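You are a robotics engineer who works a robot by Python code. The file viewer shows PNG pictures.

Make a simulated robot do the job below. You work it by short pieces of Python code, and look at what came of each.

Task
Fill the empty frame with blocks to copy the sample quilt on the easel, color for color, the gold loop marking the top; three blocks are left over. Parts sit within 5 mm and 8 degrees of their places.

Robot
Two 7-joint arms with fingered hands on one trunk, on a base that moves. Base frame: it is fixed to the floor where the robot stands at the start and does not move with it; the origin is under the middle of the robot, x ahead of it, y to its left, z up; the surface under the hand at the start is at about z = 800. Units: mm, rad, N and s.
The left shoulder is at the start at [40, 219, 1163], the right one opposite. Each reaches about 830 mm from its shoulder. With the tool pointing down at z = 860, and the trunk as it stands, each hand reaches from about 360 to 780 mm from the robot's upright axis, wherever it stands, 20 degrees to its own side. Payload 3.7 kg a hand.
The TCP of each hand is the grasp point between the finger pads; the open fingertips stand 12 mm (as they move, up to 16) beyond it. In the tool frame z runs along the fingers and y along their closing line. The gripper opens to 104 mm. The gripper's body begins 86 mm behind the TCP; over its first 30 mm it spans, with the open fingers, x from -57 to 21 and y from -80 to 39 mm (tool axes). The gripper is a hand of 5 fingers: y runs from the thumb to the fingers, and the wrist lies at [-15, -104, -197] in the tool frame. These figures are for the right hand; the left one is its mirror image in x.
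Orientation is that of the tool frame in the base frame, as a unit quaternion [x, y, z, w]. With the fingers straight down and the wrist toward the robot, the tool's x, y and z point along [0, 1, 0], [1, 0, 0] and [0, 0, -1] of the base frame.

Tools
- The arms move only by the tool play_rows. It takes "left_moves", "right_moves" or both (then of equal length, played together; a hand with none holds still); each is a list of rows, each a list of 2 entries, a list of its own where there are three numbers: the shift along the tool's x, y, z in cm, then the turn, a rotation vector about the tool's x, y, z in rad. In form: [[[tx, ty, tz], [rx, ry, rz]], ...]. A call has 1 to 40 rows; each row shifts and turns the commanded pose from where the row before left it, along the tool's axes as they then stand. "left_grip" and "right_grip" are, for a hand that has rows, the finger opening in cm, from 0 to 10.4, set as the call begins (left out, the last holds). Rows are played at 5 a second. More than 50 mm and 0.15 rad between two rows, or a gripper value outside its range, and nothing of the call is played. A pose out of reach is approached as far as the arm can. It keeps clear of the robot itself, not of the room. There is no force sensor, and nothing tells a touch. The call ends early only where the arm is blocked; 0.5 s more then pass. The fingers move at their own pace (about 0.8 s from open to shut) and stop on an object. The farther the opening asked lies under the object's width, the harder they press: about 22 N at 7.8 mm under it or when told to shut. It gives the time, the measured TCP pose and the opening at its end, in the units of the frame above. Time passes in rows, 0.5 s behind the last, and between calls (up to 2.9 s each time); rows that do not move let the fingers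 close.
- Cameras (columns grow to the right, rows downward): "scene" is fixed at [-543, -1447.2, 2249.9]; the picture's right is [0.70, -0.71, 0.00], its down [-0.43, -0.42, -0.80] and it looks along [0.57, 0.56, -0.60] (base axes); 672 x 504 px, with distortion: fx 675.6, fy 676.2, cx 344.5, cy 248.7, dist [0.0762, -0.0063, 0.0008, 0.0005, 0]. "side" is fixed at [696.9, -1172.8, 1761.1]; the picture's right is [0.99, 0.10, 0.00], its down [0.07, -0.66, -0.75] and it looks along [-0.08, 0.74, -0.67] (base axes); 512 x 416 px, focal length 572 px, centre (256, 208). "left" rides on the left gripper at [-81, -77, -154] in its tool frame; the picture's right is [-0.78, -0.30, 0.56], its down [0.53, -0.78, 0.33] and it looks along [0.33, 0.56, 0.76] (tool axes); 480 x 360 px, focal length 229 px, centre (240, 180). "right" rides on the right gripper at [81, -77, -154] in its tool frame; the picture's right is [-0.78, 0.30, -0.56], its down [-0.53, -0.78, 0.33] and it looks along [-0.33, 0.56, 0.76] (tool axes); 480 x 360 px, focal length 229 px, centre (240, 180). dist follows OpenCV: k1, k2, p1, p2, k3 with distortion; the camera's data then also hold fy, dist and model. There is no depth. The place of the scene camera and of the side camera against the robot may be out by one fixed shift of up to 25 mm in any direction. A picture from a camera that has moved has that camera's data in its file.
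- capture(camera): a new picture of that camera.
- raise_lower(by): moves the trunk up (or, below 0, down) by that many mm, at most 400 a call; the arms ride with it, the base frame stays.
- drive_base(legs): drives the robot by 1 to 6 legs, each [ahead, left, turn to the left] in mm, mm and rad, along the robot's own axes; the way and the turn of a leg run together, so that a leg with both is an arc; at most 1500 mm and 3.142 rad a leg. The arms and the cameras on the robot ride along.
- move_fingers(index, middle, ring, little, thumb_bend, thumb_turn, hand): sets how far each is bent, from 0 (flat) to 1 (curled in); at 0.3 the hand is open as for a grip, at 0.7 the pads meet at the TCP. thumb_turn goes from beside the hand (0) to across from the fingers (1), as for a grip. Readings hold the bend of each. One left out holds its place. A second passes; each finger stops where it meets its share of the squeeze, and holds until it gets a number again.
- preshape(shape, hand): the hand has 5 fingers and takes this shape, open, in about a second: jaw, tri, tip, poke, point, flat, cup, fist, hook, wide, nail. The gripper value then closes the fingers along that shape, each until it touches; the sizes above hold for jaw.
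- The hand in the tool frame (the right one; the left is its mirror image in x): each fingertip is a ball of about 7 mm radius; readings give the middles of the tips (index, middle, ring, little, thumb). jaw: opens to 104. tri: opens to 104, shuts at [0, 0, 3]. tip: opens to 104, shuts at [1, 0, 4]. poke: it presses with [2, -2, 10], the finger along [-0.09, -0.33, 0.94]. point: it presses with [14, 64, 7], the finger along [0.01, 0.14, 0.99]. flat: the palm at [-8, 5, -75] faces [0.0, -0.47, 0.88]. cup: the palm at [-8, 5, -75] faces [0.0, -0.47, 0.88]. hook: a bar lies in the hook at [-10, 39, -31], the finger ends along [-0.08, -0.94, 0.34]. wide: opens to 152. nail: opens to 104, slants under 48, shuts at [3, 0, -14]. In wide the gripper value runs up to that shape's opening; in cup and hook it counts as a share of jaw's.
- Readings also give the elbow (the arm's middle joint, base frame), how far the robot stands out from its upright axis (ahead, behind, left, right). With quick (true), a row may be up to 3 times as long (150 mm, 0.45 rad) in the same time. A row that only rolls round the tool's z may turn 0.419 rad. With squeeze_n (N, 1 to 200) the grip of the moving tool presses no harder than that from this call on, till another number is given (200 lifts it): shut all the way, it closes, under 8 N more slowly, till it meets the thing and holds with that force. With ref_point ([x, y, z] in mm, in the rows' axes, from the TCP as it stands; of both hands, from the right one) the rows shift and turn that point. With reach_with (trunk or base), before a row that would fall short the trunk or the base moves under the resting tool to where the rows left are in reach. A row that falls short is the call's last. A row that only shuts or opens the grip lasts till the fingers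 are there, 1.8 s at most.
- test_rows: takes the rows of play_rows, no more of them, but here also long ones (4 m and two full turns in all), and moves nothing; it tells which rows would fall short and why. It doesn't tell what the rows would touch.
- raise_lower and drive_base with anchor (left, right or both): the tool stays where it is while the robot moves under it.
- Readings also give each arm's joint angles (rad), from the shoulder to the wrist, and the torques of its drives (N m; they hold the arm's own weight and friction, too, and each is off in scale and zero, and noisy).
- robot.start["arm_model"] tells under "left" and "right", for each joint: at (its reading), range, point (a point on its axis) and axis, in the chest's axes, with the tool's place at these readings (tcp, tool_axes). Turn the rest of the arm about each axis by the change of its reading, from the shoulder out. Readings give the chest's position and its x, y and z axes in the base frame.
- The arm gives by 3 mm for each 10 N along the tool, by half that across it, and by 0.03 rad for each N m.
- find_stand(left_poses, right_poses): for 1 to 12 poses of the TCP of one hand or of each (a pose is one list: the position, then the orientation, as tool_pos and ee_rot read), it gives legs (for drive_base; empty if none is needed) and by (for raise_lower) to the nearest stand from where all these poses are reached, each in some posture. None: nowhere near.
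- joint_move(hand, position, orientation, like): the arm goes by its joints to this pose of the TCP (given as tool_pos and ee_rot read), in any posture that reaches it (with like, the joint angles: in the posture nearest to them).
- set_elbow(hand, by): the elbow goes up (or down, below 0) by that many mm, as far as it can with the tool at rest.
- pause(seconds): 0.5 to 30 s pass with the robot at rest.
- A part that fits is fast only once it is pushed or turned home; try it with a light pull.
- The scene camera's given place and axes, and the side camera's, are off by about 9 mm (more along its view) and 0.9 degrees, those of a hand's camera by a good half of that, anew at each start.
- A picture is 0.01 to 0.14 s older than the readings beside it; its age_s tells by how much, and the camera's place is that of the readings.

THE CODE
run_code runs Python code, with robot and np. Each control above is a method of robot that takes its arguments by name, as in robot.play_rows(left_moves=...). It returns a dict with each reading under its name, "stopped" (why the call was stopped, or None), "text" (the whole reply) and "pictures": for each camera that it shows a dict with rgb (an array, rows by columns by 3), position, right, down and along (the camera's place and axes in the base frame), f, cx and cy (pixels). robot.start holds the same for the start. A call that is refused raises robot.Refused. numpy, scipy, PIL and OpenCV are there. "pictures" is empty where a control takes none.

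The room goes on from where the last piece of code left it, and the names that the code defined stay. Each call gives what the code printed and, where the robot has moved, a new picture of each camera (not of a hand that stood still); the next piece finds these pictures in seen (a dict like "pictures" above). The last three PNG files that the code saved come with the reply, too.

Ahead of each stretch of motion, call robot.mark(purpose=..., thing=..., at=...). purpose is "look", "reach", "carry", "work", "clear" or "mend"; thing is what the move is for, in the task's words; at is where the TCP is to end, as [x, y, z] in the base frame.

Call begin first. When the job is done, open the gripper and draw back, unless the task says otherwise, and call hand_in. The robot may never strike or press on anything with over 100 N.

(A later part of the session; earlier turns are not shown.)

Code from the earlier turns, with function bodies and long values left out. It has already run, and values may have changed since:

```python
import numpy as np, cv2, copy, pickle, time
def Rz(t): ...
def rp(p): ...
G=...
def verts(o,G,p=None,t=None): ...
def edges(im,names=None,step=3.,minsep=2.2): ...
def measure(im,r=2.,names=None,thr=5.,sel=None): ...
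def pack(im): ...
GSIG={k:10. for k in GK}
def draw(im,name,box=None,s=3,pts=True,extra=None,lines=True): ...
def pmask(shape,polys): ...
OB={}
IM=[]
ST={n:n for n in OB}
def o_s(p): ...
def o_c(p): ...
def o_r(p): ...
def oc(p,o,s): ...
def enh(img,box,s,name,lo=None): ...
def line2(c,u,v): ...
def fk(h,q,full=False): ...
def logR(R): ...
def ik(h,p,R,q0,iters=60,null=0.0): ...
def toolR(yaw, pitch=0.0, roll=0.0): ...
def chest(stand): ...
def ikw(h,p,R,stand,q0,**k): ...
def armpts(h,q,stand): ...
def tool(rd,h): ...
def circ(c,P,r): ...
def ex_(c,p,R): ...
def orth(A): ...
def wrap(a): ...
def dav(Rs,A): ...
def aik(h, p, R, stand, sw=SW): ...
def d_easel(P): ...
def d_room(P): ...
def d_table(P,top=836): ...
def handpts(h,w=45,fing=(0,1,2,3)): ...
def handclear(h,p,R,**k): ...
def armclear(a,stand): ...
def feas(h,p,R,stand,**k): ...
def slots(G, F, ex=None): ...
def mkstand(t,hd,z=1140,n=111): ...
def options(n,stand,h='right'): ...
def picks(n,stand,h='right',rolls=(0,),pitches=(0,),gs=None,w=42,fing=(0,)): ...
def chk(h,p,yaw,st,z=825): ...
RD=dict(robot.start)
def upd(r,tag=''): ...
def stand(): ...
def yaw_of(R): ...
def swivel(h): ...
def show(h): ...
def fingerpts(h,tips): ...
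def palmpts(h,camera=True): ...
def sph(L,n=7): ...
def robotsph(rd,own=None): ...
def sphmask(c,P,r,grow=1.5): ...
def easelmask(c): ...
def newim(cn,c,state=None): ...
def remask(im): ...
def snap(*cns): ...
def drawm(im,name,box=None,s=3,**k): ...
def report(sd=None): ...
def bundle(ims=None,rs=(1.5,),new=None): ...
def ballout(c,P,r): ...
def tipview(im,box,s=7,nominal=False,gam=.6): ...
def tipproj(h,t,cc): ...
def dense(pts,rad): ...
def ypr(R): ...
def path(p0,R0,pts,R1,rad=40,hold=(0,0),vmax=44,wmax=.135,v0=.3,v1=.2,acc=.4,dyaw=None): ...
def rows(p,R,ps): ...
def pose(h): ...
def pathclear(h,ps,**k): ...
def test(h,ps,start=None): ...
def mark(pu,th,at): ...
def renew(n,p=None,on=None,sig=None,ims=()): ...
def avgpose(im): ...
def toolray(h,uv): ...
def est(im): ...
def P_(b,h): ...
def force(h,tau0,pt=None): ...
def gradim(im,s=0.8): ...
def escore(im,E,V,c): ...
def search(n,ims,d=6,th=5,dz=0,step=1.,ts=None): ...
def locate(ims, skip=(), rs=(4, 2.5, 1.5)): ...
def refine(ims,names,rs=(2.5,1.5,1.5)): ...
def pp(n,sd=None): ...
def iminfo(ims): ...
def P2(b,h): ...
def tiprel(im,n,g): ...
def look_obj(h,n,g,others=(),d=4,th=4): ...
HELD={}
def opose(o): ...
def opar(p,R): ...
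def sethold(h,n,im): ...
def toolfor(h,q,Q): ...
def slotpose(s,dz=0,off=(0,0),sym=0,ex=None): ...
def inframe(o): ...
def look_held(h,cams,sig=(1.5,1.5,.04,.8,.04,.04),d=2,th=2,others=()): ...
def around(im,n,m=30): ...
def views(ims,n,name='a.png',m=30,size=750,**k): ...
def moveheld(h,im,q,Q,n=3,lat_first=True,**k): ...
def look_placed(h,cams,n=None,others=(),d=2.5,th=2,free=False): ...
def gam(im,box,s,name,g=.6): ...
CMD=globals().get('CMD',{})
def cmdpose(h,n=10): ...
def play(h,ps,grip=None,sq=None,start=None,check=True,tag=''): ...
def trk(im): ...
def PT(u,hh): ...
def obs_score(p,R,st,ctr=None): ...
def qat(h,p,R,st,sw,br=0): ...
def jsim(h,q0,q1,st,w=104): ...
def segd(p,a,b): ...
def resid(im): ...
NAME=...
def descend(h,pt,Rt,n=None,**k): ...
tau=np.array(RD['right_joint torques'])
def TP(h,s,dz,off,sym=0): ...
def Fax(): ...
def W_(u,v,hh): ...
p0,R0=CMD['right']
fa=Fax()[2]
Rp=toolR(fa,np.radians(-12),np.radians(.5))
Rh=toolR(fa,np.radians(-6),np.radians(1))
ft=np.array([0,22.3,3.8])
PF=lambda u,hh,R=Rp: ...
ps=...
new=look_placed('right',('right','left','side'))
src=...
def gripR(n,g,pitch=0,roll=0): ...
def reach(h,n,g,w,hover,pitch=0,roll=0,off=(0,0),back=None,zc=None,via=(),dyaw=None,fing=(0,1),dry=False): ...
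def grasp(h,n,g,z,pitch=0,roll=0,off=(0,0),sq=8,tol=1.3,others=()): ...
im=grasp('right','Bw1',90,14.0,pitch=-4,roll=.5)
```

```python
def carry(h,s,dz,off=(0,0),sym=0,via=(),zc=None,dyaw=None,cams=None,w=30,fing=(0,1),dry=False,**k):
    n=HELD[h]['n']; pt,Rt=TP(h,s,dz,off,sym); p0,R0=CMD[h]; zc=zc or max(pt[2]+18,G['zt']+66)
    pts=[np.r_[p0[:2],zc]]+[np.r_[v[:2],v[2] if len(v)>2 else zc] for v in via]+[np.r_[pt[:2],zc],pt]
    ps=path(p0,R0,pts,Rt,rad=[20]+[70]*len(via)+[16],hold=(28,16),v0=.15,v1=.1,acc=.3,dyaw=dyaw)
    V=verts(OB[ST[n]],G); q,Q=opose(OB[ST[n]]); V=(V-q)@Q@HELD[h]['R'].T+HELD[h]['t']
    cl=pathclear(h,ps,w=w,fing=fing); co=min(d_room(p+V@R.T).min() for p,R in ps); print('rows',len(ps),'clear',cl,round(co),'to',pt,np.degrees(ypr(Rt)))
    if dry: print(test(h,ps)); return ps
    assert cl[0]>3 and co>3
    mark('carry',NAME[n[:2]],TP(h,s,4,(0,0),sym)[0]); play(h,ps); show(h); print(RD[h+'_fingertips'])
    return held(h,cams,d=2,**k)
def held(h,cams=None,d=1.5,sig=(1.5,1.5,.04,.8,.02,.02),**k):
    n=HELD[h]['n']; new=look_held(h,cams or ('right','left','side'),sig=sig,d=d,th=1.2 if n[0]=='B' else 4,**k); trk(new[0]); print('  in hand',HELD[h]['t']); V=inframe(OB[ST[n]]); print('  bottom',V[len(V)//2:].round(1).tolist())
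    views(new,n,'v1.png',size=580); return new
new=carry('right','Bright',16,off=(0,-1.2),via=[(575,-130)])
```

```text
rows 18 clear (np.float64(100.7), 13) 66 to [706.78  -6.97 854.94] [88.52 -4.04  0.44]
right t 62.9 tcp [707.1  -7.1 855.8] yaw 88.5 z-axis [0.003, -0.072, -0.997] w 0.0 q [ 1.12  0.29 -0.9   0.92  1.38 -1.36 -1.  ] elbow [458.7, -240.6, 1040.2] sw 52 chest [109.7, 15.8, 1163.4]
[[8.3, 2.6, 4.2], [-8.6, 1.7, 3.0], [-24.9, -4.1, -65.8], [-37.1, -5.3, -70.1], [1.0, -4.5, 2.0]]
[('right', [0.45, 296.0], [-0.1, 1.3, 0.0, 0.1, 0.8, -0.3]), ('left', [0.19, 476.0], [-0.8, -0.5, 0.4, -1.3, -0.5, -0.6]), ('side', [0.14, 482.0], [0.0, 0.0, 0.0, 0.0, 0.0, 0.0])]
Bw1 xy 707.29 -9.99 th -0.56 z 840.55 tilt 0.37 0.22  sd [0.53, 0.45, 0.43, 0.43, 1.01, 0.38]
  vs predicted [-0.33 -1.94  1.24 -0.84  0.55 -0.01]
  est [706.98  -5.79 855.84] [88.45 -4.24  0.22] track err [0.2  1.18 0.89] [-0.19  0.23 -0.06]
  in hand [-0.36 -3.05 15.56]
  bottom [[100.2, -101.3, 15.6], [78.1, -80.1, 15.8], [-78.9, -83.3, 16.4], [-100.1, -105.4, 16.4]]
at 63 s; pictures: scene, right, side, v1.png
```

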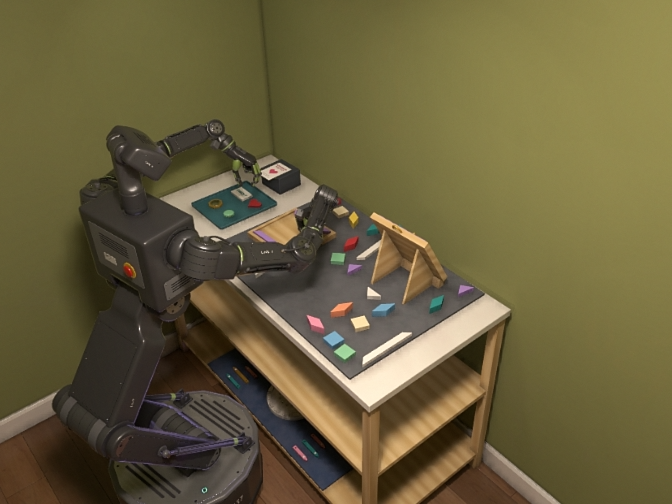

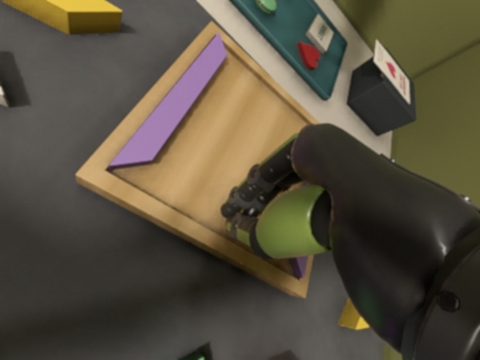

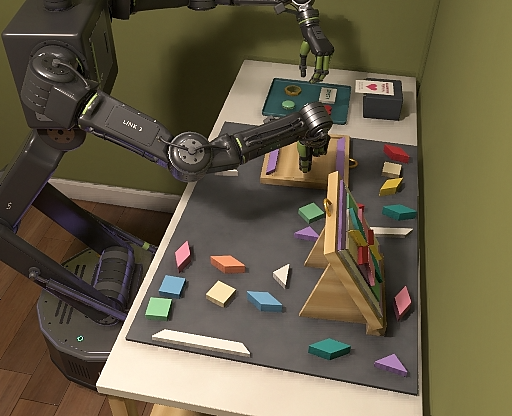

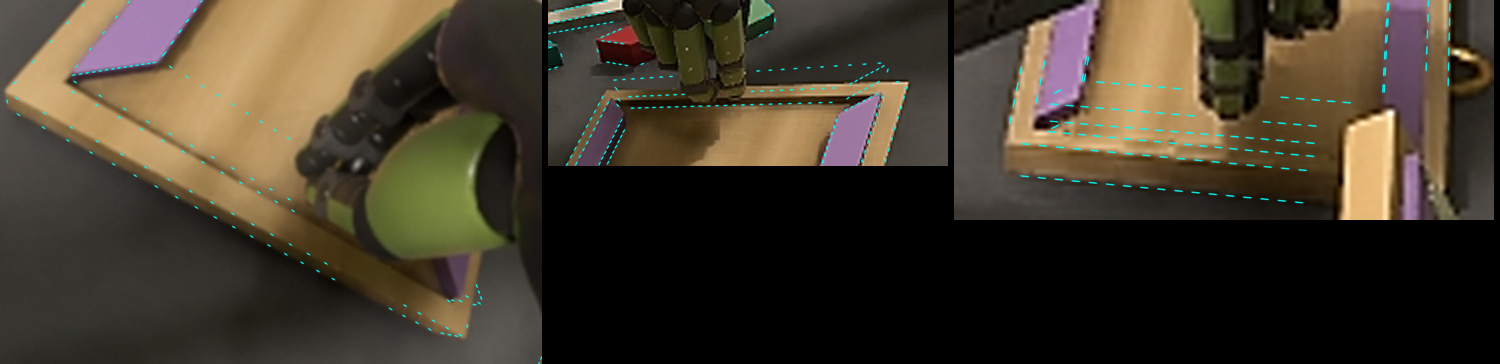

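```python
kbad=ST['Bw1']; prev=[k for k in OB if k.startswith('Bw1') and OB[k]['on']=='mat'][-1]
ST['Bw1']=prev; renew('Bw1',ims=new); HELD.pop('right')
n2=snap('scene'); s2=[new[2],n2[0]]; search('Bw1',s2,6,4); sd=refine(s2,['Bw1']); pp('Bw1',sd); pp(prev)
for i in new: measure(i,1.5)
src=open('lib9.py').read()
_mark=mark
def mark(pu,th,at): _mark(PURP[0] or pu,th,at)
PURP=['mend']
im=reach('right','Bw1',90,32,34,pitch=1,roll=.5,via=[(575,-130,885)],zc=885)
im=grasp('right','Bw1',90,12.6,pitch=1,roll=.5,sq=6,tol=1.0)
PURP=[None]
views([im],'Bw1','v1.png',size=1200)
```

```text
Bw1 xy 528.34 -536.40 th -5.34 z -0.00 tilt 0.00 0.00  sd [0.82, 0.18, 0.19, 0.0, 0.0, 0.0]
Bw1_27 xy 528.67 -533.15 th -5.96 z -0.00 tilt 0.00 0.00
rows 18 clear (np.float64(102.3), 3)
right t 67.1 tcp [ 529.1 -536.7  842.4] yaw 84.8 z-axis [0.007, 0.016, -1.0] w 32.3 q [ 0.65  1.21 -0.51  0.71  1.86 -1.74 -1.99] elbow [290.7, -478.8, 1080.5] sw 78 chest [108.1, 12.9, 1163.1]
[[9.3, 22.5, 4.3], [-8.2, 22.5, 3.8], [-24.8, -7.0, -56.3], [-36.1, -7.8, -62.3], [0.0, -24.5, 3.4]]
[('right', [0.41, 523.0], [-0.7, 0.1, 0.5, -0.1, 0.7, -0.3])]
Bw1 xy 528.43 -536.27 th -5.24 z -0.00 tilt 0.00 0.00  sd [0.43, 0.31, 0.25, 0.0, 0.0, 0.0]
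  moved [0.09 0.13 0.09]
  est [ 528.38 -536.63  842.92] [84.83  0.75  0.32] track err [ 0.04 -0.23 -0.44] [-0.24  0.2   0.17]
[('right', [0.41, 522.0], [-2.6, 0.5, -0.6, -1.9, 1.3, 0.5])]
Bw1 xy 528.68 -536.62 th -5.21 z -0.00 tilt 0.00 0.00  sd [0.39, 0.31, 0.23, 0.0, 0.0, 0.0]
est [ 526.11 -535.24  820.35] [84.86  0.71  0.27] tips (along pinch, left, up) [[23.7, 12.0, 6.9], [23.7, -5.5, 7.5], [-23.3, 2.6, 7.3]]
  est [ 526.11 -535.24  820.35] [84.86  0.71  0.27] track err [-2.32  1.03 -1.62] [-0.27  0.25  0.1 ]
  force [-0.31  0.41 -0.41]
[('right', [0.43, 529.0], [-0.5, 0.6, -0.7, -1.2, 0.5, 0.0])]
Bw1 xy 528.49 -536.75 th -5.25 z -0.00 tilt 0.00 0.00  sd [0.38, 0.29, 0.2, 0.0, 0.0, 0.0]
est [ 531.   -536.71  823.37] [84.82  0.69  0.23] tips (along pinch, left, up) [[22.8, 6.8, 9.9], [22.8, -10.7, 10.5], [-24.2, -2.5, 10.3]]
  est [ 531.   -536.71  823.37] [84.82  0.69  0.23] track err [0.72 0.38 0.11] [-0.28  0.3   0.06]
right t 70.9 tcp [ 531.6 -537.1  824.2] yaw 84.8 z-axis [0.007, 0.016, -1.0] w 16.9 q [ 0.67  1.16 -0.52  0.63  1.82 -1.74 -2.05] elbow [298.0, -475.2, 1068.1] sw 74 chest [108.2, 13.0, 1163.1]
[[8.1, 15.5, 4.0], [-8.2, 14.6, 3.8], [-24.9, -7.4, -61.0], [-36.0, -6.3, -67.2], [0.9, -18.6, 3.2]]
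[('right', [0.43, 524.0], [-0.5, 0.6, -0.7, -1.4, 0.5, 0.0])]
Bw1 xy 528.36 -538.63 th -5.43 z -0.00 tilt 0.00 0.00  sd [0.39, 0.32, 0.23, 0.0, 0.0, 0.0]
est [ 531.14 -536.5   823.51] [84.81  0.67  0.26] tips (along pinch, left, up) [[17.9, 5.6, 10.3], [17.1, -10.7, 10.6], [-16.2, -1.8, 10.7]]
  in hand [ 2.64 -2.54 14.11]
at 71 s; pictures: scene, right, side, v1.png
```

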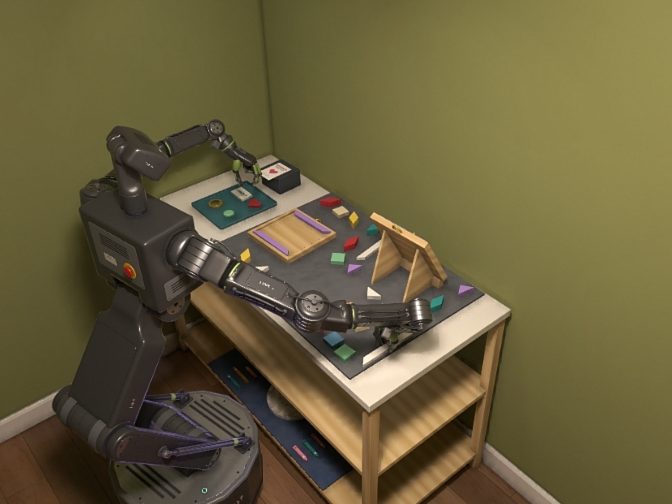

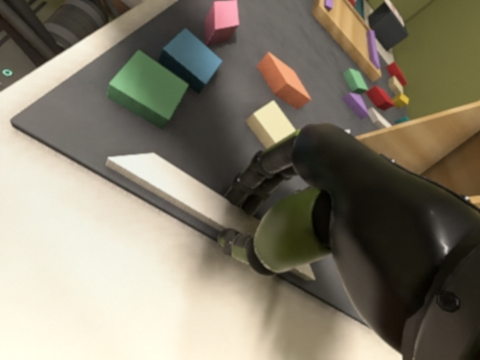

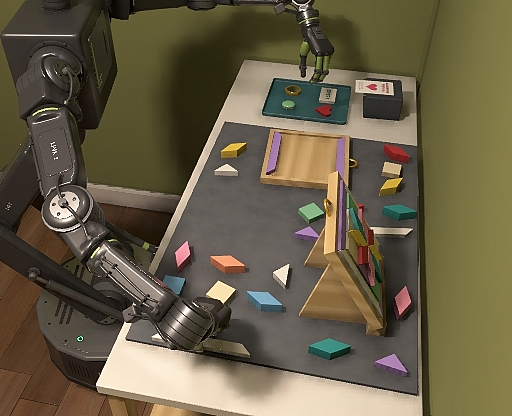

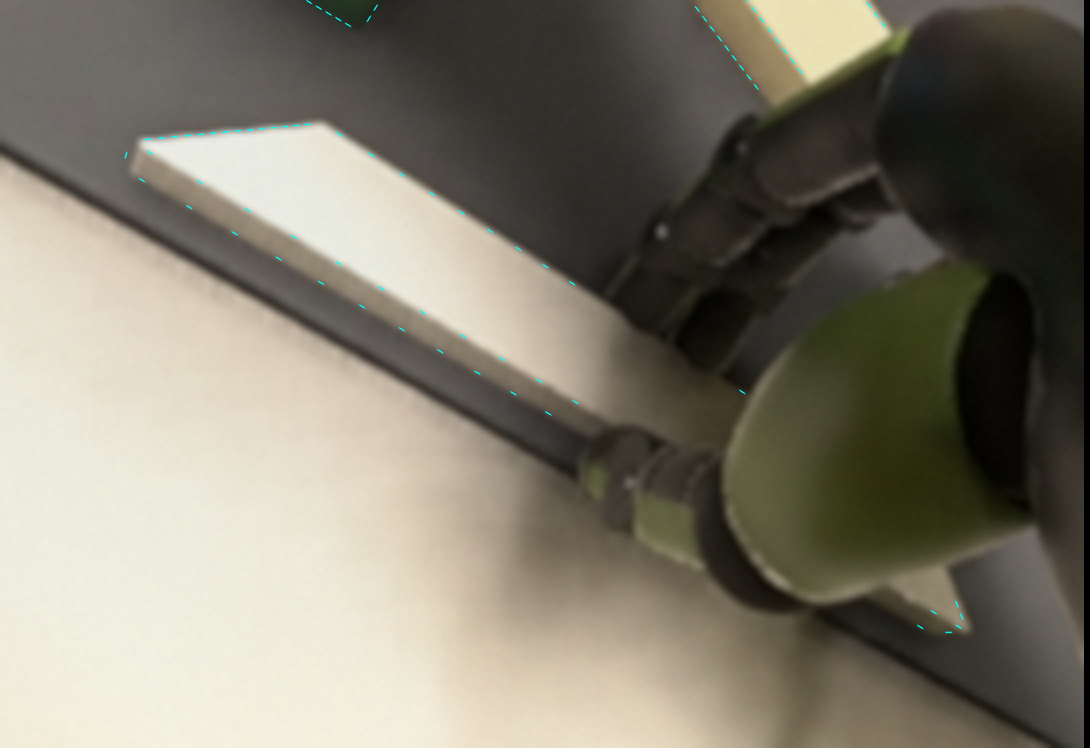

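```python
ISIG=np.array([1.1,1.1,1.1,.0018,.0018,.0018])
def lift(h,z=(2.5,10,24),minw=12):
    n=HELD[h]['n']; p0,R0=CMD[h]; mark('carry',NAME[n[:2]],p0+[0,0,z[-1]]); play(h,[(p0+[0,0,x],R0) for x in z]); print('width',RD[h+'_width'],RD[h+'_fingertips'][:2],RD[h+'_fingertips'][4])
    assert RD[h+'_width']>minw,'lost'
lift('right')
new=carry('right','Bright',16,off=(0,-1.2),via=[(575,-130)])
```

```text
width 16.1 [[8.1, 15.5, 4.0], [-9.1, 15.2, 3.6]] [0.9, -18.6, 3.2]
rows 18 clear (np.float64(85.5), 13) 67 to [710.14  -6.79 854.63] [88.51  0.67  0.26]
right t 76.7 tcp [710.2  -7.4 856.9] yaw 88.3 z-axis [0.002, 0.012, -1.0] w 15.9 q [ 1.09  0.31 -0.86  0.92  1.44 -1.34 -1.06] elbow [458.0, -248.7, 1033.4] sw 52 chest [108.9, 16.2, 1163.0]
[[8.1, 15.5, 4.0], [-9.1, 15.2, 3.6], [-25.3, -3.3, -65.4], [-36.5, -5.5, -70.4], [0.2, -16.7, 3.0]]
[('right', [0.39, 332.0], [-0.5, 0.9, -0.3, -0.1, 1.4, 0.2]), ('left', [0.18, 496.0], [-1.2, -0.3, -0.4, -1.0, -0.4, -0.8]), ('side', [0.14, 496.0], [0.0, 0.0, 0.0, 0.0, 0.0, 0.0])]
Bw1 xy 707.66 -7.90 th -1.61 z 840.97 tilt 1.00 0.42  sd [0.3, 0.24, 0.16, 0.2, 0.66, 0.16]
  vs predicted [ 0.72  0.9   0.38 -1.52  1.    0.22]
  est [709.69  -6.49 856.61] [88.26  0.66  0.06] track err [-0.46  0.3   1.98] [-0.01  0.2  -0.25]
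  in hand [ 2.   -1.66 15.62]
  bottom [[100.3, -101.1, 15.5], [78.6, -79.4, 16.1], [-78.4, -79.8, 17.3], [-100.0, -101.5, 17.1]]
at 77 s; pictures: scene, right, side, v1.png
```

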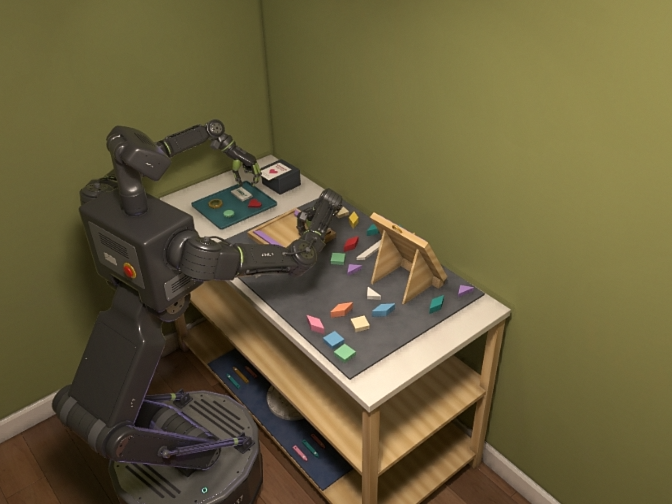

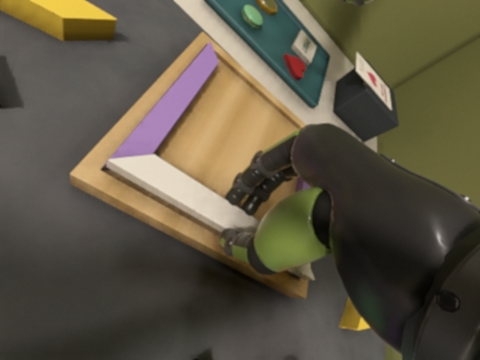

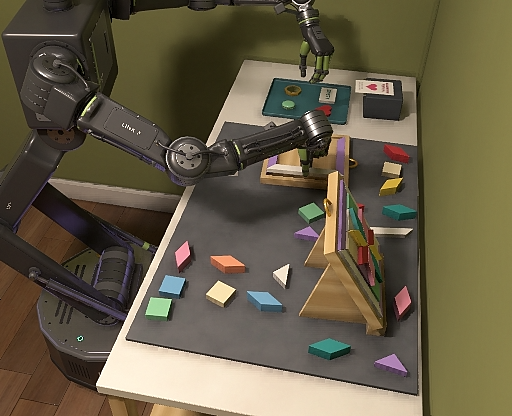

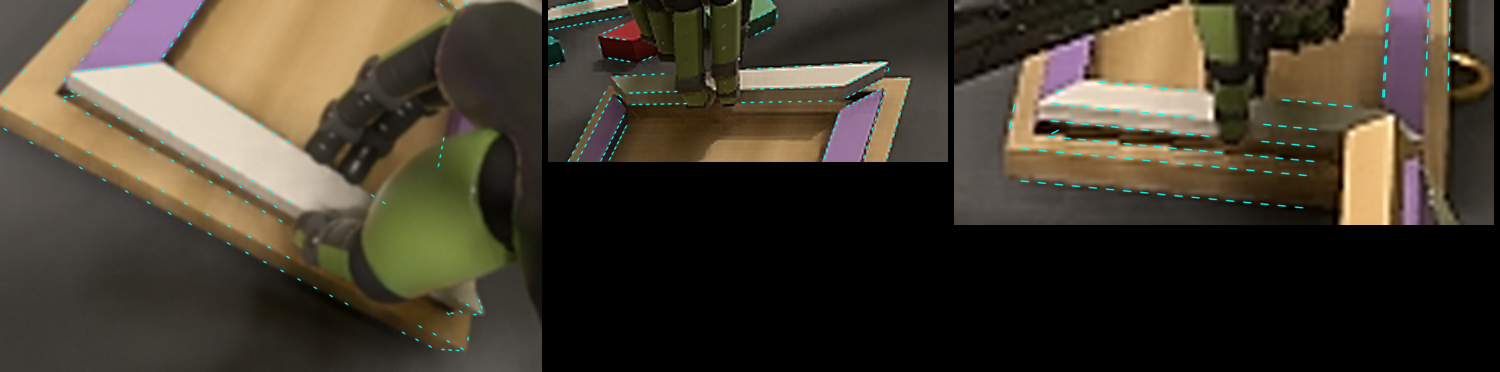

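```python
def rel(h,im,seq,s,sym=0,keep=.6):
    # seq of (dz,(du,dv)) for the held block; keeps a share of the present tracking error
    e=est(im)[0]-CMD[h][0]; w=est(im)[1]@CMD[h][1].T; out=[]
    for dz,off in seq:
        p,R=TP(h,s,dz,off,sym); out.append((p-keep*e,w.T@R))
    return out
tau=np.array(RD['right_joint torques'])
ps=rel('right',new[0],[(13.5,(0,0)),(10.5,(0,0)),(9,(0,.3)),(9,(0,1.4)),(8.5,(0,1.4)),(6.5,(0,1.4)),(5.2,(0,1.4)),(5,(0,1.4))],'Bright')
play('right',ps); show('right'); print(force('right',tau)[0],RD['right_fingertips'])
new=held('right')
```

```text
right t 78.5 tcp [708.7  -5.  844.6] yaw 88.4 z-axis [0.006, -0.008, -1.0] w 15.9 q [ 1.09  0.29 -0.87  0.9   1.42 -1.32 -1.07] elbow [455.9, -242.8, 1032.3] sw 52 chest [108.8, 16.2, 1163.0]
[-0.81 -0.49  0.01] [[8.1, 15.5, 4.0], [-9.1, 15.2, 3.6], [-25.3, -3.3, -65.4], [-36.5, -5.5, -70.4], [0.2, -16.7, 3.0]]
[('right', [0.37, 282.0], [-0.1, 1.4, -1.4, -0.2, 0.4, -0.4]), ('left', [0.17, 494.0], [-1.3, -0.4, -0.4, -1.0, -0.7, -0.8]), ('side', [0.14, 490.0], [0.0, 0.0, 0.0, 0.0, 0.0, 0.0])]
Bw1 xy 708.39 -5.91 th -2.38 z 829.15 tilt 0.65 -0.98  sd [0.34, 0.25, 0.17, 0.22, 0.7, 0.18]
  vs predicted [ 1.74 -0.65 -0.78  1.6   0.78 -1.1 ]
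  est [708.62  -3.62 843.18] [88.27 -0.44  0.39] track err [-1.15  1.36 -0.75] [-0.12  0.33 -0.13]
  in hand [ 0.25 -2.18 14.05]
  bottom [[100.8, -100.4, 6.2], [79.4, -78.5, 6.1], [-77.6, -76.7, 3.5], [-99.5, -98.1, 2.9]]
at 79 s; pictures: scene, right, side, v1.png
```

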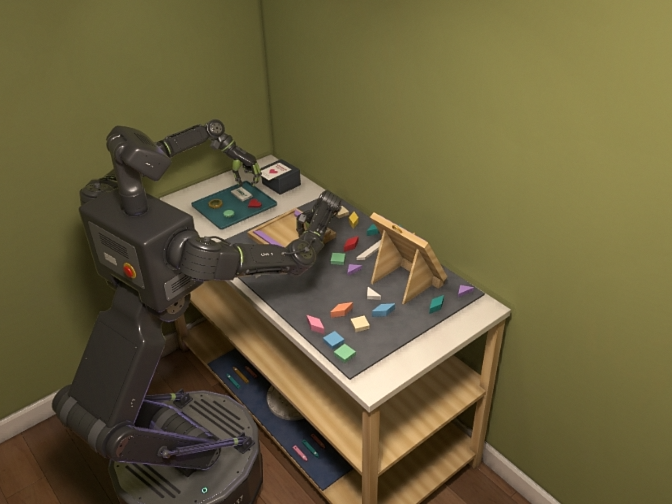

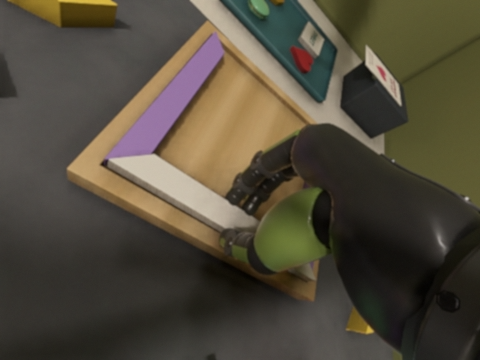

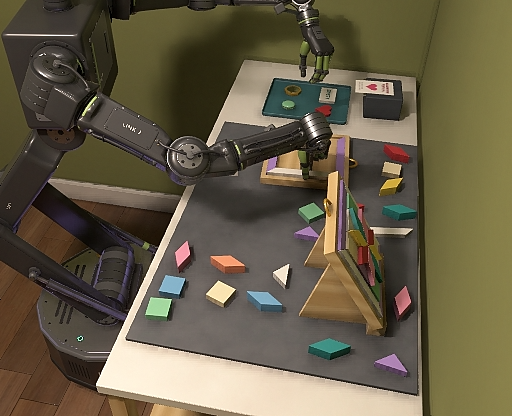

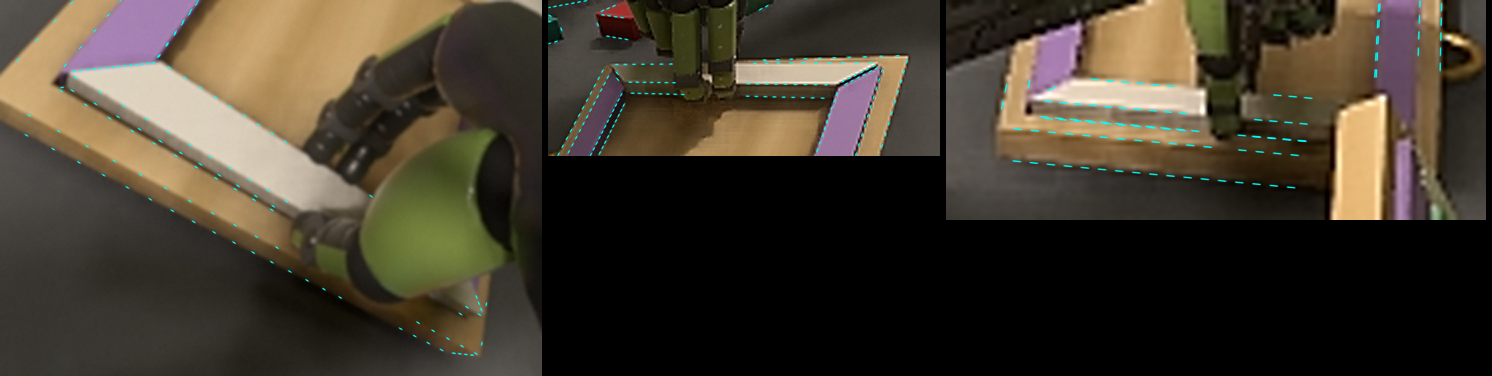

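```python
p0,R0=CMD['right']; fa=Fax()[2]
Rp=toolR(fa+np.pi/2,np.radians(-12),np.radians(.5)); Rh=toolR(fa+np.pi/2,np.radians(-6),np.radians(.5)); ft=np.array([0,22.5,4.0])
PF=lambda v,hh,R=Rp:(W_(0,v,hh)-R@ft,R)
ps=[(p0,R0),(p0,R0),(p0+[0,0,2],R0),PF(-66,15,Rh),PF(-65.5,11.3),PF(-66.5,10.2),PF(-69.5,10.2),PF(-72.5,10.2),PF(-74.3,10.2),PF(-74.8,10.2)]
print([q.round(1).tolist() for q,_ in ps])
mark('work','white border block',ps[-1][0])
play('right',ps,grip=30); show('right'); print(force('right',tau,ft)[0],RD['right_fingertips'])
OB[ST['Bw1']]['p'][:3]=[*W_(0.5,-90.5,0)[:2],fa]
new=look_placed('right',('right','left','side'),others=('Bp1','Bp2'),d=1.5,th=1.2); trk(new[0])
views(new,'Bw1','v1.png',size=580)
```

```text
[[709.8, -5.0, 843.9], [709.8, -5.0, 843.9], [709.8, -5.0, 845.9], [707.6, -5.4, 845.8], [707.6, -4.1, 844.4], [707.5, -5.1, 843.3], [707.5, -8.1, 843.3], [707.4, -11.1, 843.3], [707.3, -12.9, 843.3], [707.3, -13.4, 843.3]]
right t 81.6 tcp [706.2 -12.5 844.8] yaw 88.4 z-axis [-0.005, -0.207, -0.978] w 28.5 q [ 1.16  0.24 -0.97  0.87  1.3  -1.4  -0.96] elbow [463.1, -224.1, 1049.5] sw 56 chest [108.9, 16.5, 1163.0]
[-0.45  0.93  1.47] [[9.5, 22.9, 4.8], [-9.1, 22.1, 3.8], [-24.9, -6.9, -55.6], [-35.7, -8.9, -62.3], [-0.1, -22.9, 2.9]]
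[('right', [0.27, 255.0], [-0.5, 0.8, -1.0, 1.3, 0.0, 1.8]), ('left', [0.17, 506.0], [-1.1, -0.3, -0.3, -0.8, -0.5, -1.3]), ('side', [0.14, 486.0], [0.0, 0.0, 0.0, 0.0, 0.0, 0.0])]
Bw1 xy 704.58 -7.97 th -1.90 z 0.00 tilt 0.00 0.00  sd [0.42, 0.24, 0.24, 0.0, 0.0, 0.0]
   in frame [[97.2, -101.7, 11.3], [75.6, -80.0, 11.3], [-81.4, -79.5, 11.3], [-103.2, -101.1, 11.3]]
Bp1 xy 620.94 86.48 th -92.13 z 0.00 tilt 0.00 0.00  sd [0.12, 0.3, 0.1, 0.0, 0.0, 0.0]
   in frame [[-101.0, -98.8, 11.3], [-79.1, -77.3, 11.3], [-78.0, 79.7, 11.3], [-99.5, 101.5, 11.3]]
Bp2 xy 800.97 79.90 th 88.22 z -0.00 tilt 0.00 0.00  sd [0.21, 0.79, 0.21, 0.0, 0.0, 0.0]
   in frame [[101.7, 100.3, 11.3], [80.0, 78.7, 11.3], [79.8, -78.4, 11.3], [101.5, -100.1, 11.3]]
  est [705.73 -11.71 843.81] [ 88.35 -12.05   0.15] track err [-1.57  1.72  0.54] [-0.04  0.35  0.08]
at 82 s; pictures: scene, right, side, v1.png
```

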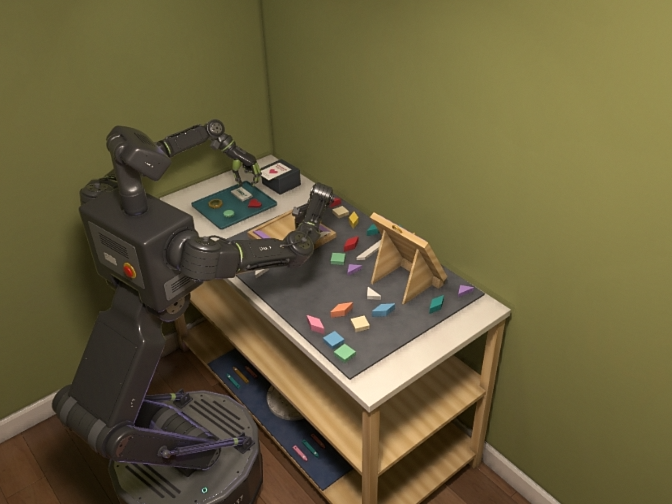

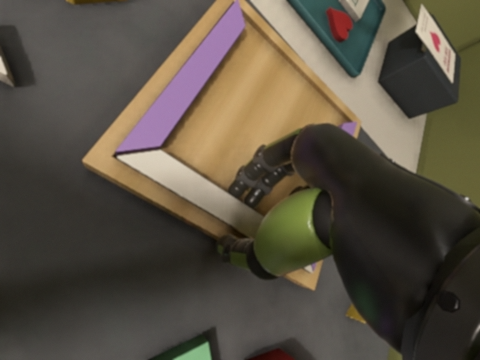

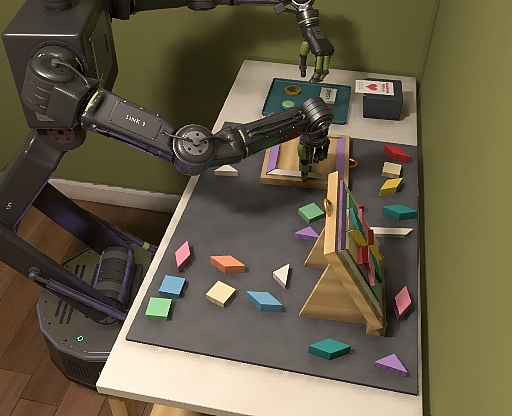

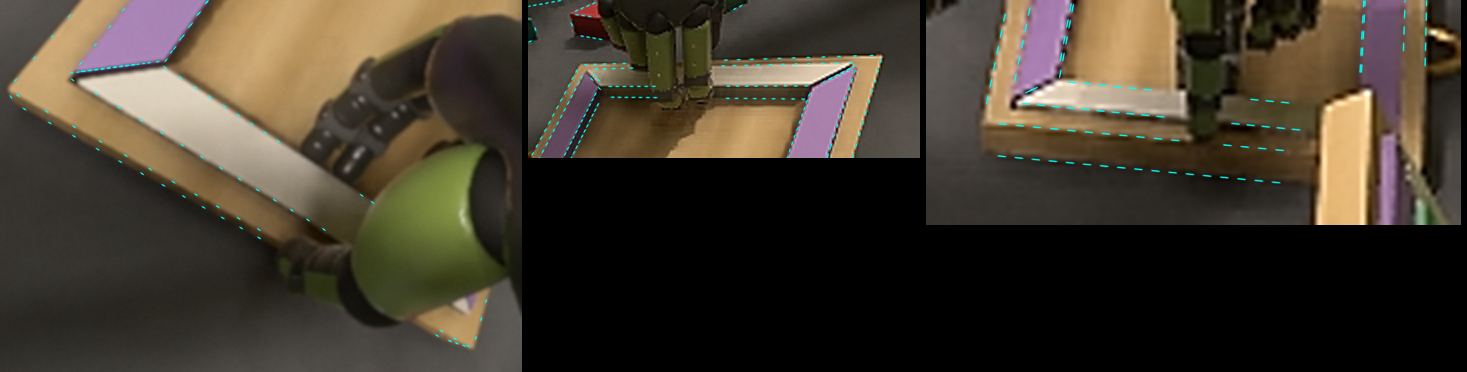

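```python
src=open('lib1.py').read()
src=src.replace("out.append(dict(n=n,k=k,t=t,a=a,b=b,ts=ts[ok],uv=uv[ok],tg=tg[ok]))","""ins=0
                if t in 'dstb' and a<m and b<m:
                    w_=proj(c,V[:m].mean(0))-proj(c,V[a]); e_=proj(c,V[b])-proj(c,V[a]); ins=-np.sign(-e_[1]*w_[0]+e_[0]*w_[1])
                out.append(dict(n=n,k=k,t=t,a=a,b=b,ts=ts[ok],uv=uv[ok],tg=tg[ok],ins=ins))""")
src=src.replace("ss=np.arange(-r-1,r+1.01,.25)","ss=np.arange(-r-2,r+2.01,.25)")
src=src.replace("g=ndi.gaussian_filter1d(pr,2.0,axis=1,order=1,mode='nearest')*4; g=np.linalg.norm(g,axis=2)","""gv=ndi.gaussian_filter1d(pr,2.0,axis=1,order=1,mode='nearest')*4; g=np.linalg.norm(gv,axis=2); good=np.ones(g.shape,bool)
        if e['ins']:
            q=ss*e['ins']; cin=pr[:,(q>=-r-2)&(q<=-r-.7)].mean(1,keepdims=True); dv=pr-cin
            good=((dv*gv).sum(2)*e['ins']>0.3*np.linalg.norm(dv,axis=2)*g)
            # only the first strong change on the way out of the block
            gg=np.where(good,g,0) if e['ins']>0 else np.where(good,g,0)[:,::-1]
            p_=np.zeros(gg.shape,bool); p_[:,1:-1]=(gg[:,1:-1]>=gg[:,:-2])&(gg[:,1:-1]>gg[:,2:]); p_&=(gg>np.maximum(.4*gg.max(1,keepdims=True),10))&(np.abs(ss)<=r)
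            late=(np.cumsum(p_,1)-p_)>0; good&=~(late if e['ins']>0 else late[:,::-1])""")
src=src.replace("pk&=np.abs(ss)<=r","pk&=(np.abs(ss)<=r)&good")
sv=(ISIG.copy(),dict(GSIG)); open('lib1.py','w').write(src); exec(src); ISIG,GSIG=sv
src=open('lib7.py').read().replace("""return np.sqrt(np.minimum(np.linalg.norm(-tg[:,1:2]*a+tg[:,0:1]*b,axis=1),30)).sum()""","""g=-tg[:,1:2]*a+tg[:,0:1]*b; ins=np.concatenate([np.full(len(e['ts']),e['ins']) for e in E]); wt=np.concatenate([np.full(len(e['ts']),min(2.5,12/len(e['ts']))**.5) for e in E])
    lum=(g.sum(1)*ins<0)|(ins==0)
    return (wt*np.where(lum,1,.4)*np.sqrt(np.minimum(np.linalg.norm(g,axis=1),30))).sum()""")
open('lib7.py','w').write(src); exec(src)
def layout(names=None):
    for m in names or [m for m in ST if OB[ST[m]]['on']=='frame']:
        V=inframe(OB[ST[m]]); print(m,V[:len(V)//2,:2].round(1).tolist())
OB[ST['Bw1']]['p'][:3]=[*W_(0,-90.6,0)[:2],fa]; OB[ST['Bw1']]['p0']=OB[ST['Bw1']]['p'].copy()
sd=refine(new,['Bw1','Bp1','Bp2'],rs=(2,1.5,1.5)); iminfo(new); layout()
draw(new[0],'v1.png',(70,0,370,300),4,pts=True,lines=False); draw(new[1],'v2.png',(220,40,450,215),6,pts=False)
```

```text
[('right', [0.27, 258.0], [-0.5, 0.8, -1.0, 1.4, 0.1, 1.9]), ('left', [0.17, 493.0], [-1.1, -0.3, -0.3, -0.7, -0.6, -1.4]), ('side', [0.13, 470.0], [0.0, 0.0, 0.0, 0.0, 0.0, 0.0])]
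Bp1 [[-101.0, -98.8], [-79.1, -77.3], [-78.0, 79.7], [-99.5, 101.5]]
Bw1 [[100.9, -102.0], [79.4, -80.2], [-77.6, -79.4], [-99.4, -101.0]]
Bp2 [[101.6, 100.3], [79.9, 78.6], [79.8, -78.4], [101.5, -100.1]]
at 82 s; pictures: v1.png, v2.png
```

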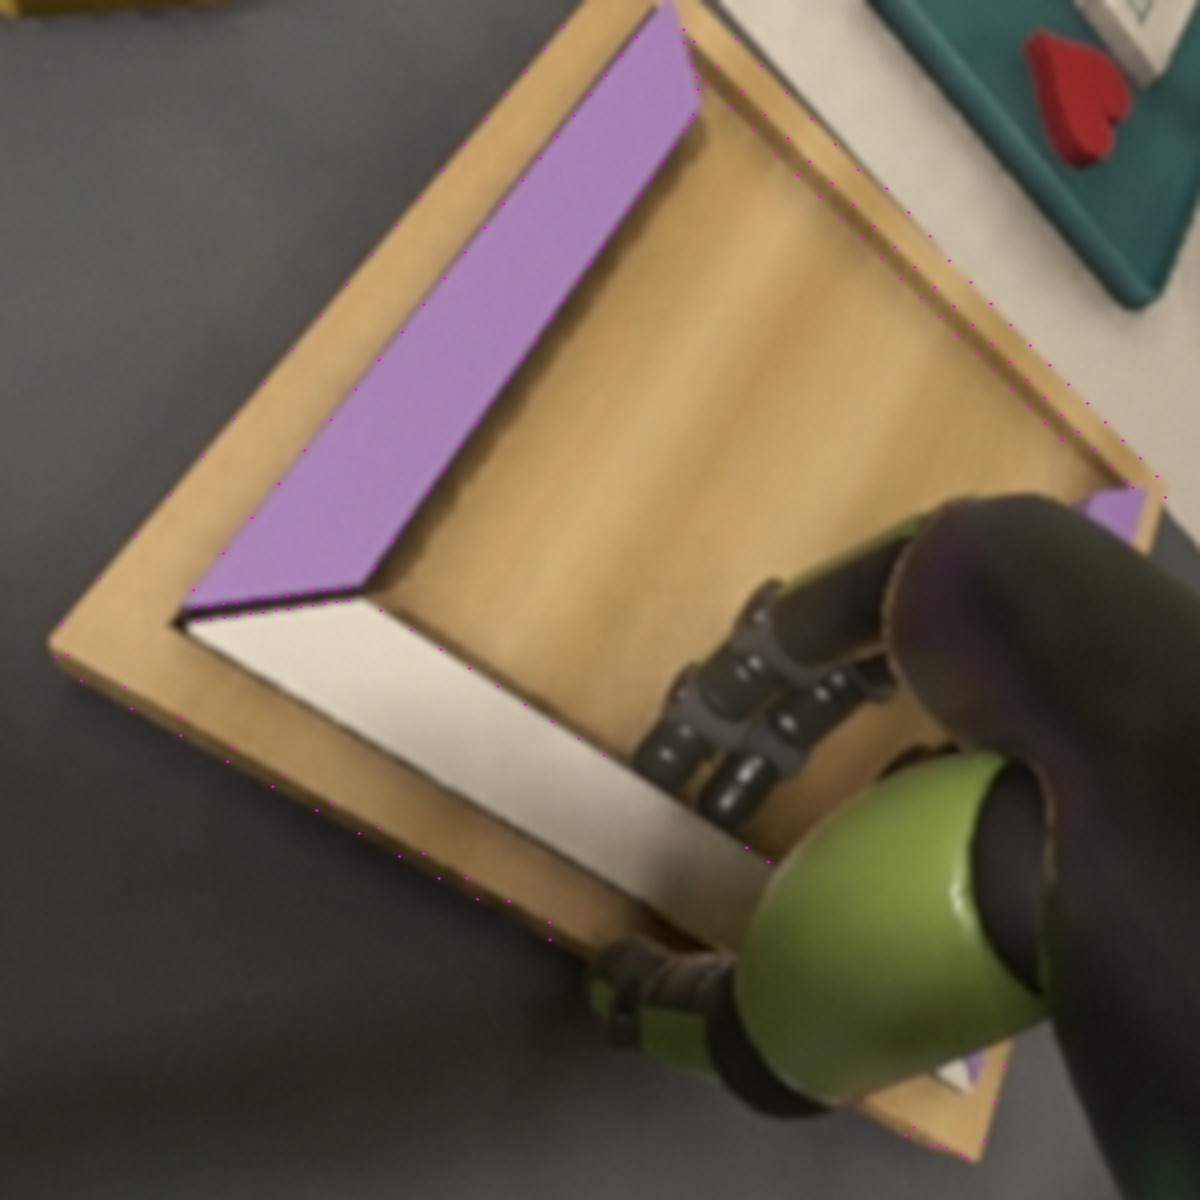

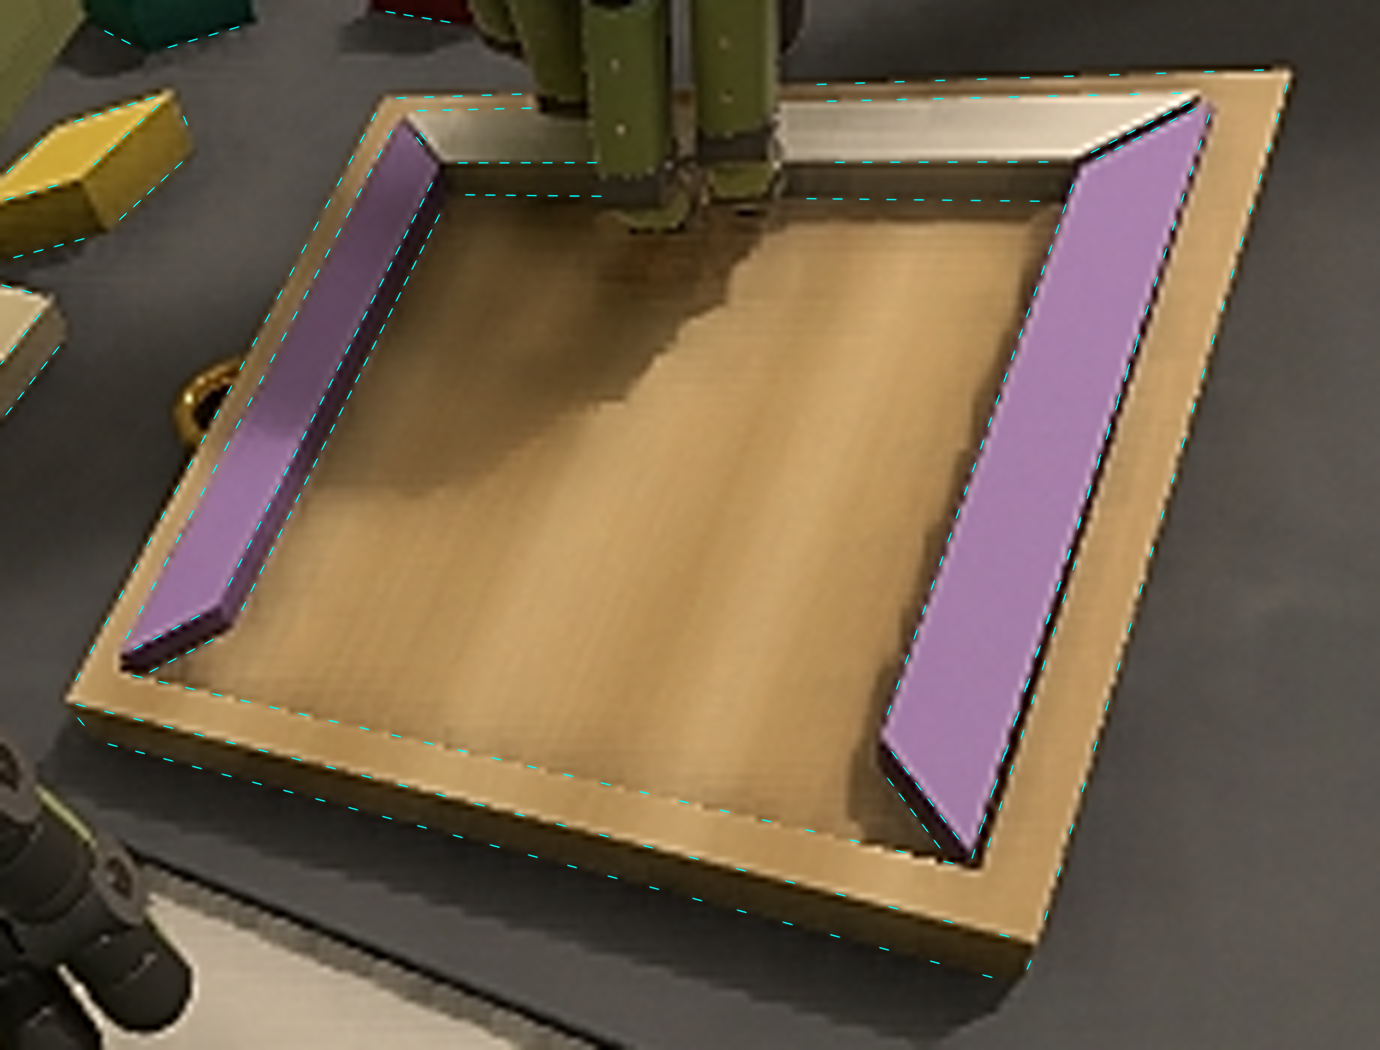

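```python
im=reach('right','Sc1',-90,60,38,pitch=1,roll=.3,back=[0,2.5,4],via=[(610,-170,890)],zc=885)
im=grasp('right','Sc1',-90,15.0,pitch=1,roll=.3,sq=6,tol=1.8)
views([im],'Sc1','v1.png',size=900,m=45)
```

```text
rows 15 clear (np.float64(93.5), 7)
right t 85.8 tcp [ 547.6 -414.   847.5] yaw 63.7 z-axis [0.009, 0.01, -1.0] w 61.1 q [ 0.29  1.5  -0.59  1.46  2.21 -1.02 -1.36] elbow [232.2, -507.1, 1132.7] sw 100 chest [107.1, 12.0, 1162.6]
[[8.3, 36.5, 3.9], [-9.0, 37.0, 3.1], [-24.9, -6.9, -55.6], [-35.7, -8.9, -62.3], [-1.0, -37.9, 3.1]]
[('right', [0.33, 588.0], [0.3, 0.3, -0.1, -1.3, 1.8, -0.1])]
Sc1 xy 548.36 -413.45 th 153.46 z 0.00 tilt -0.00 -0.00  sd [0.25, 0.24, 0.77, 0.0, 0.0, 0.0]
  moved [0.19 0.17 0.11]
  est [ 547.92 -413.7   847.44] [63.65  0.75  0.28] track err [-0.25 -0.07  0.08] [-0.22  0.13  0.3 ]
[('right', [0.38, 589.0], [0.5, 1.1, 0.4, -0.8, 0.3, 0.7])]
Sc1 xy 548.44 -413.44 th 153.67 z 0.00 tilt -0.00 -0.00  sd [0.24, 0.22, 0.72, 0.0, 0.0, 0.0]
est [ 548.46 -412.11  825.41] [63.63  0.77  0.23] tips (along pinch, left, up) [[37.8, 8.8, 12.6], [38.2, -8.5, 13.5], [-36.7, -0.4, 12.4]]
  est [ 548.46 -412.11  825.41] [63.63  0.77  0.23] track err [0.11 1.35 1.04] [-0.18  0.16  0.17]
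  force [ 0.16 -0.    0.02]
right t 88.1 tcp [ 548.  -413.4  825.3] yaw 63.7 z-axis [0.009, 0.01, -1.0] w 42.4 q [ 0.28  1.46 -0.6   1.44  2.19 -1.   -1.39] elbow [231.3, -510.2, 1122.5] sw 100 chest [107.2, 11.9, 1162.6]
[[9.4, 26.3, 3.9], [-9.1, 27.3, 4.3], [-24.4, -6.7, -57.5], [-36.3, -8.2, -64.6], [0.2, -30.5, 3.6]]
[('right', [0.38, 568.0], [0.5, 1.1, 0.5, -0.9, 0.4, 0.7])]
Sc1 xy 547.43 -415.35 th 152.83 z 0.00 tilt -0.00 -0.00  sd [0.28, 0.38, 0.84, 0.0, 0.0, 0.0]
est [ 548.47 -412.33  825.85] [63.62  0.74  0.24] tips (along pinch, left, up) [[29.4, 10.2, 12.9], [30.6, -8.3, 12.6], [-27.3, 0.2, 12.5]]
  in hand [-0.34 -3.39 16.44]
at 88 s; pictures: scene, right, side, v1.png
```

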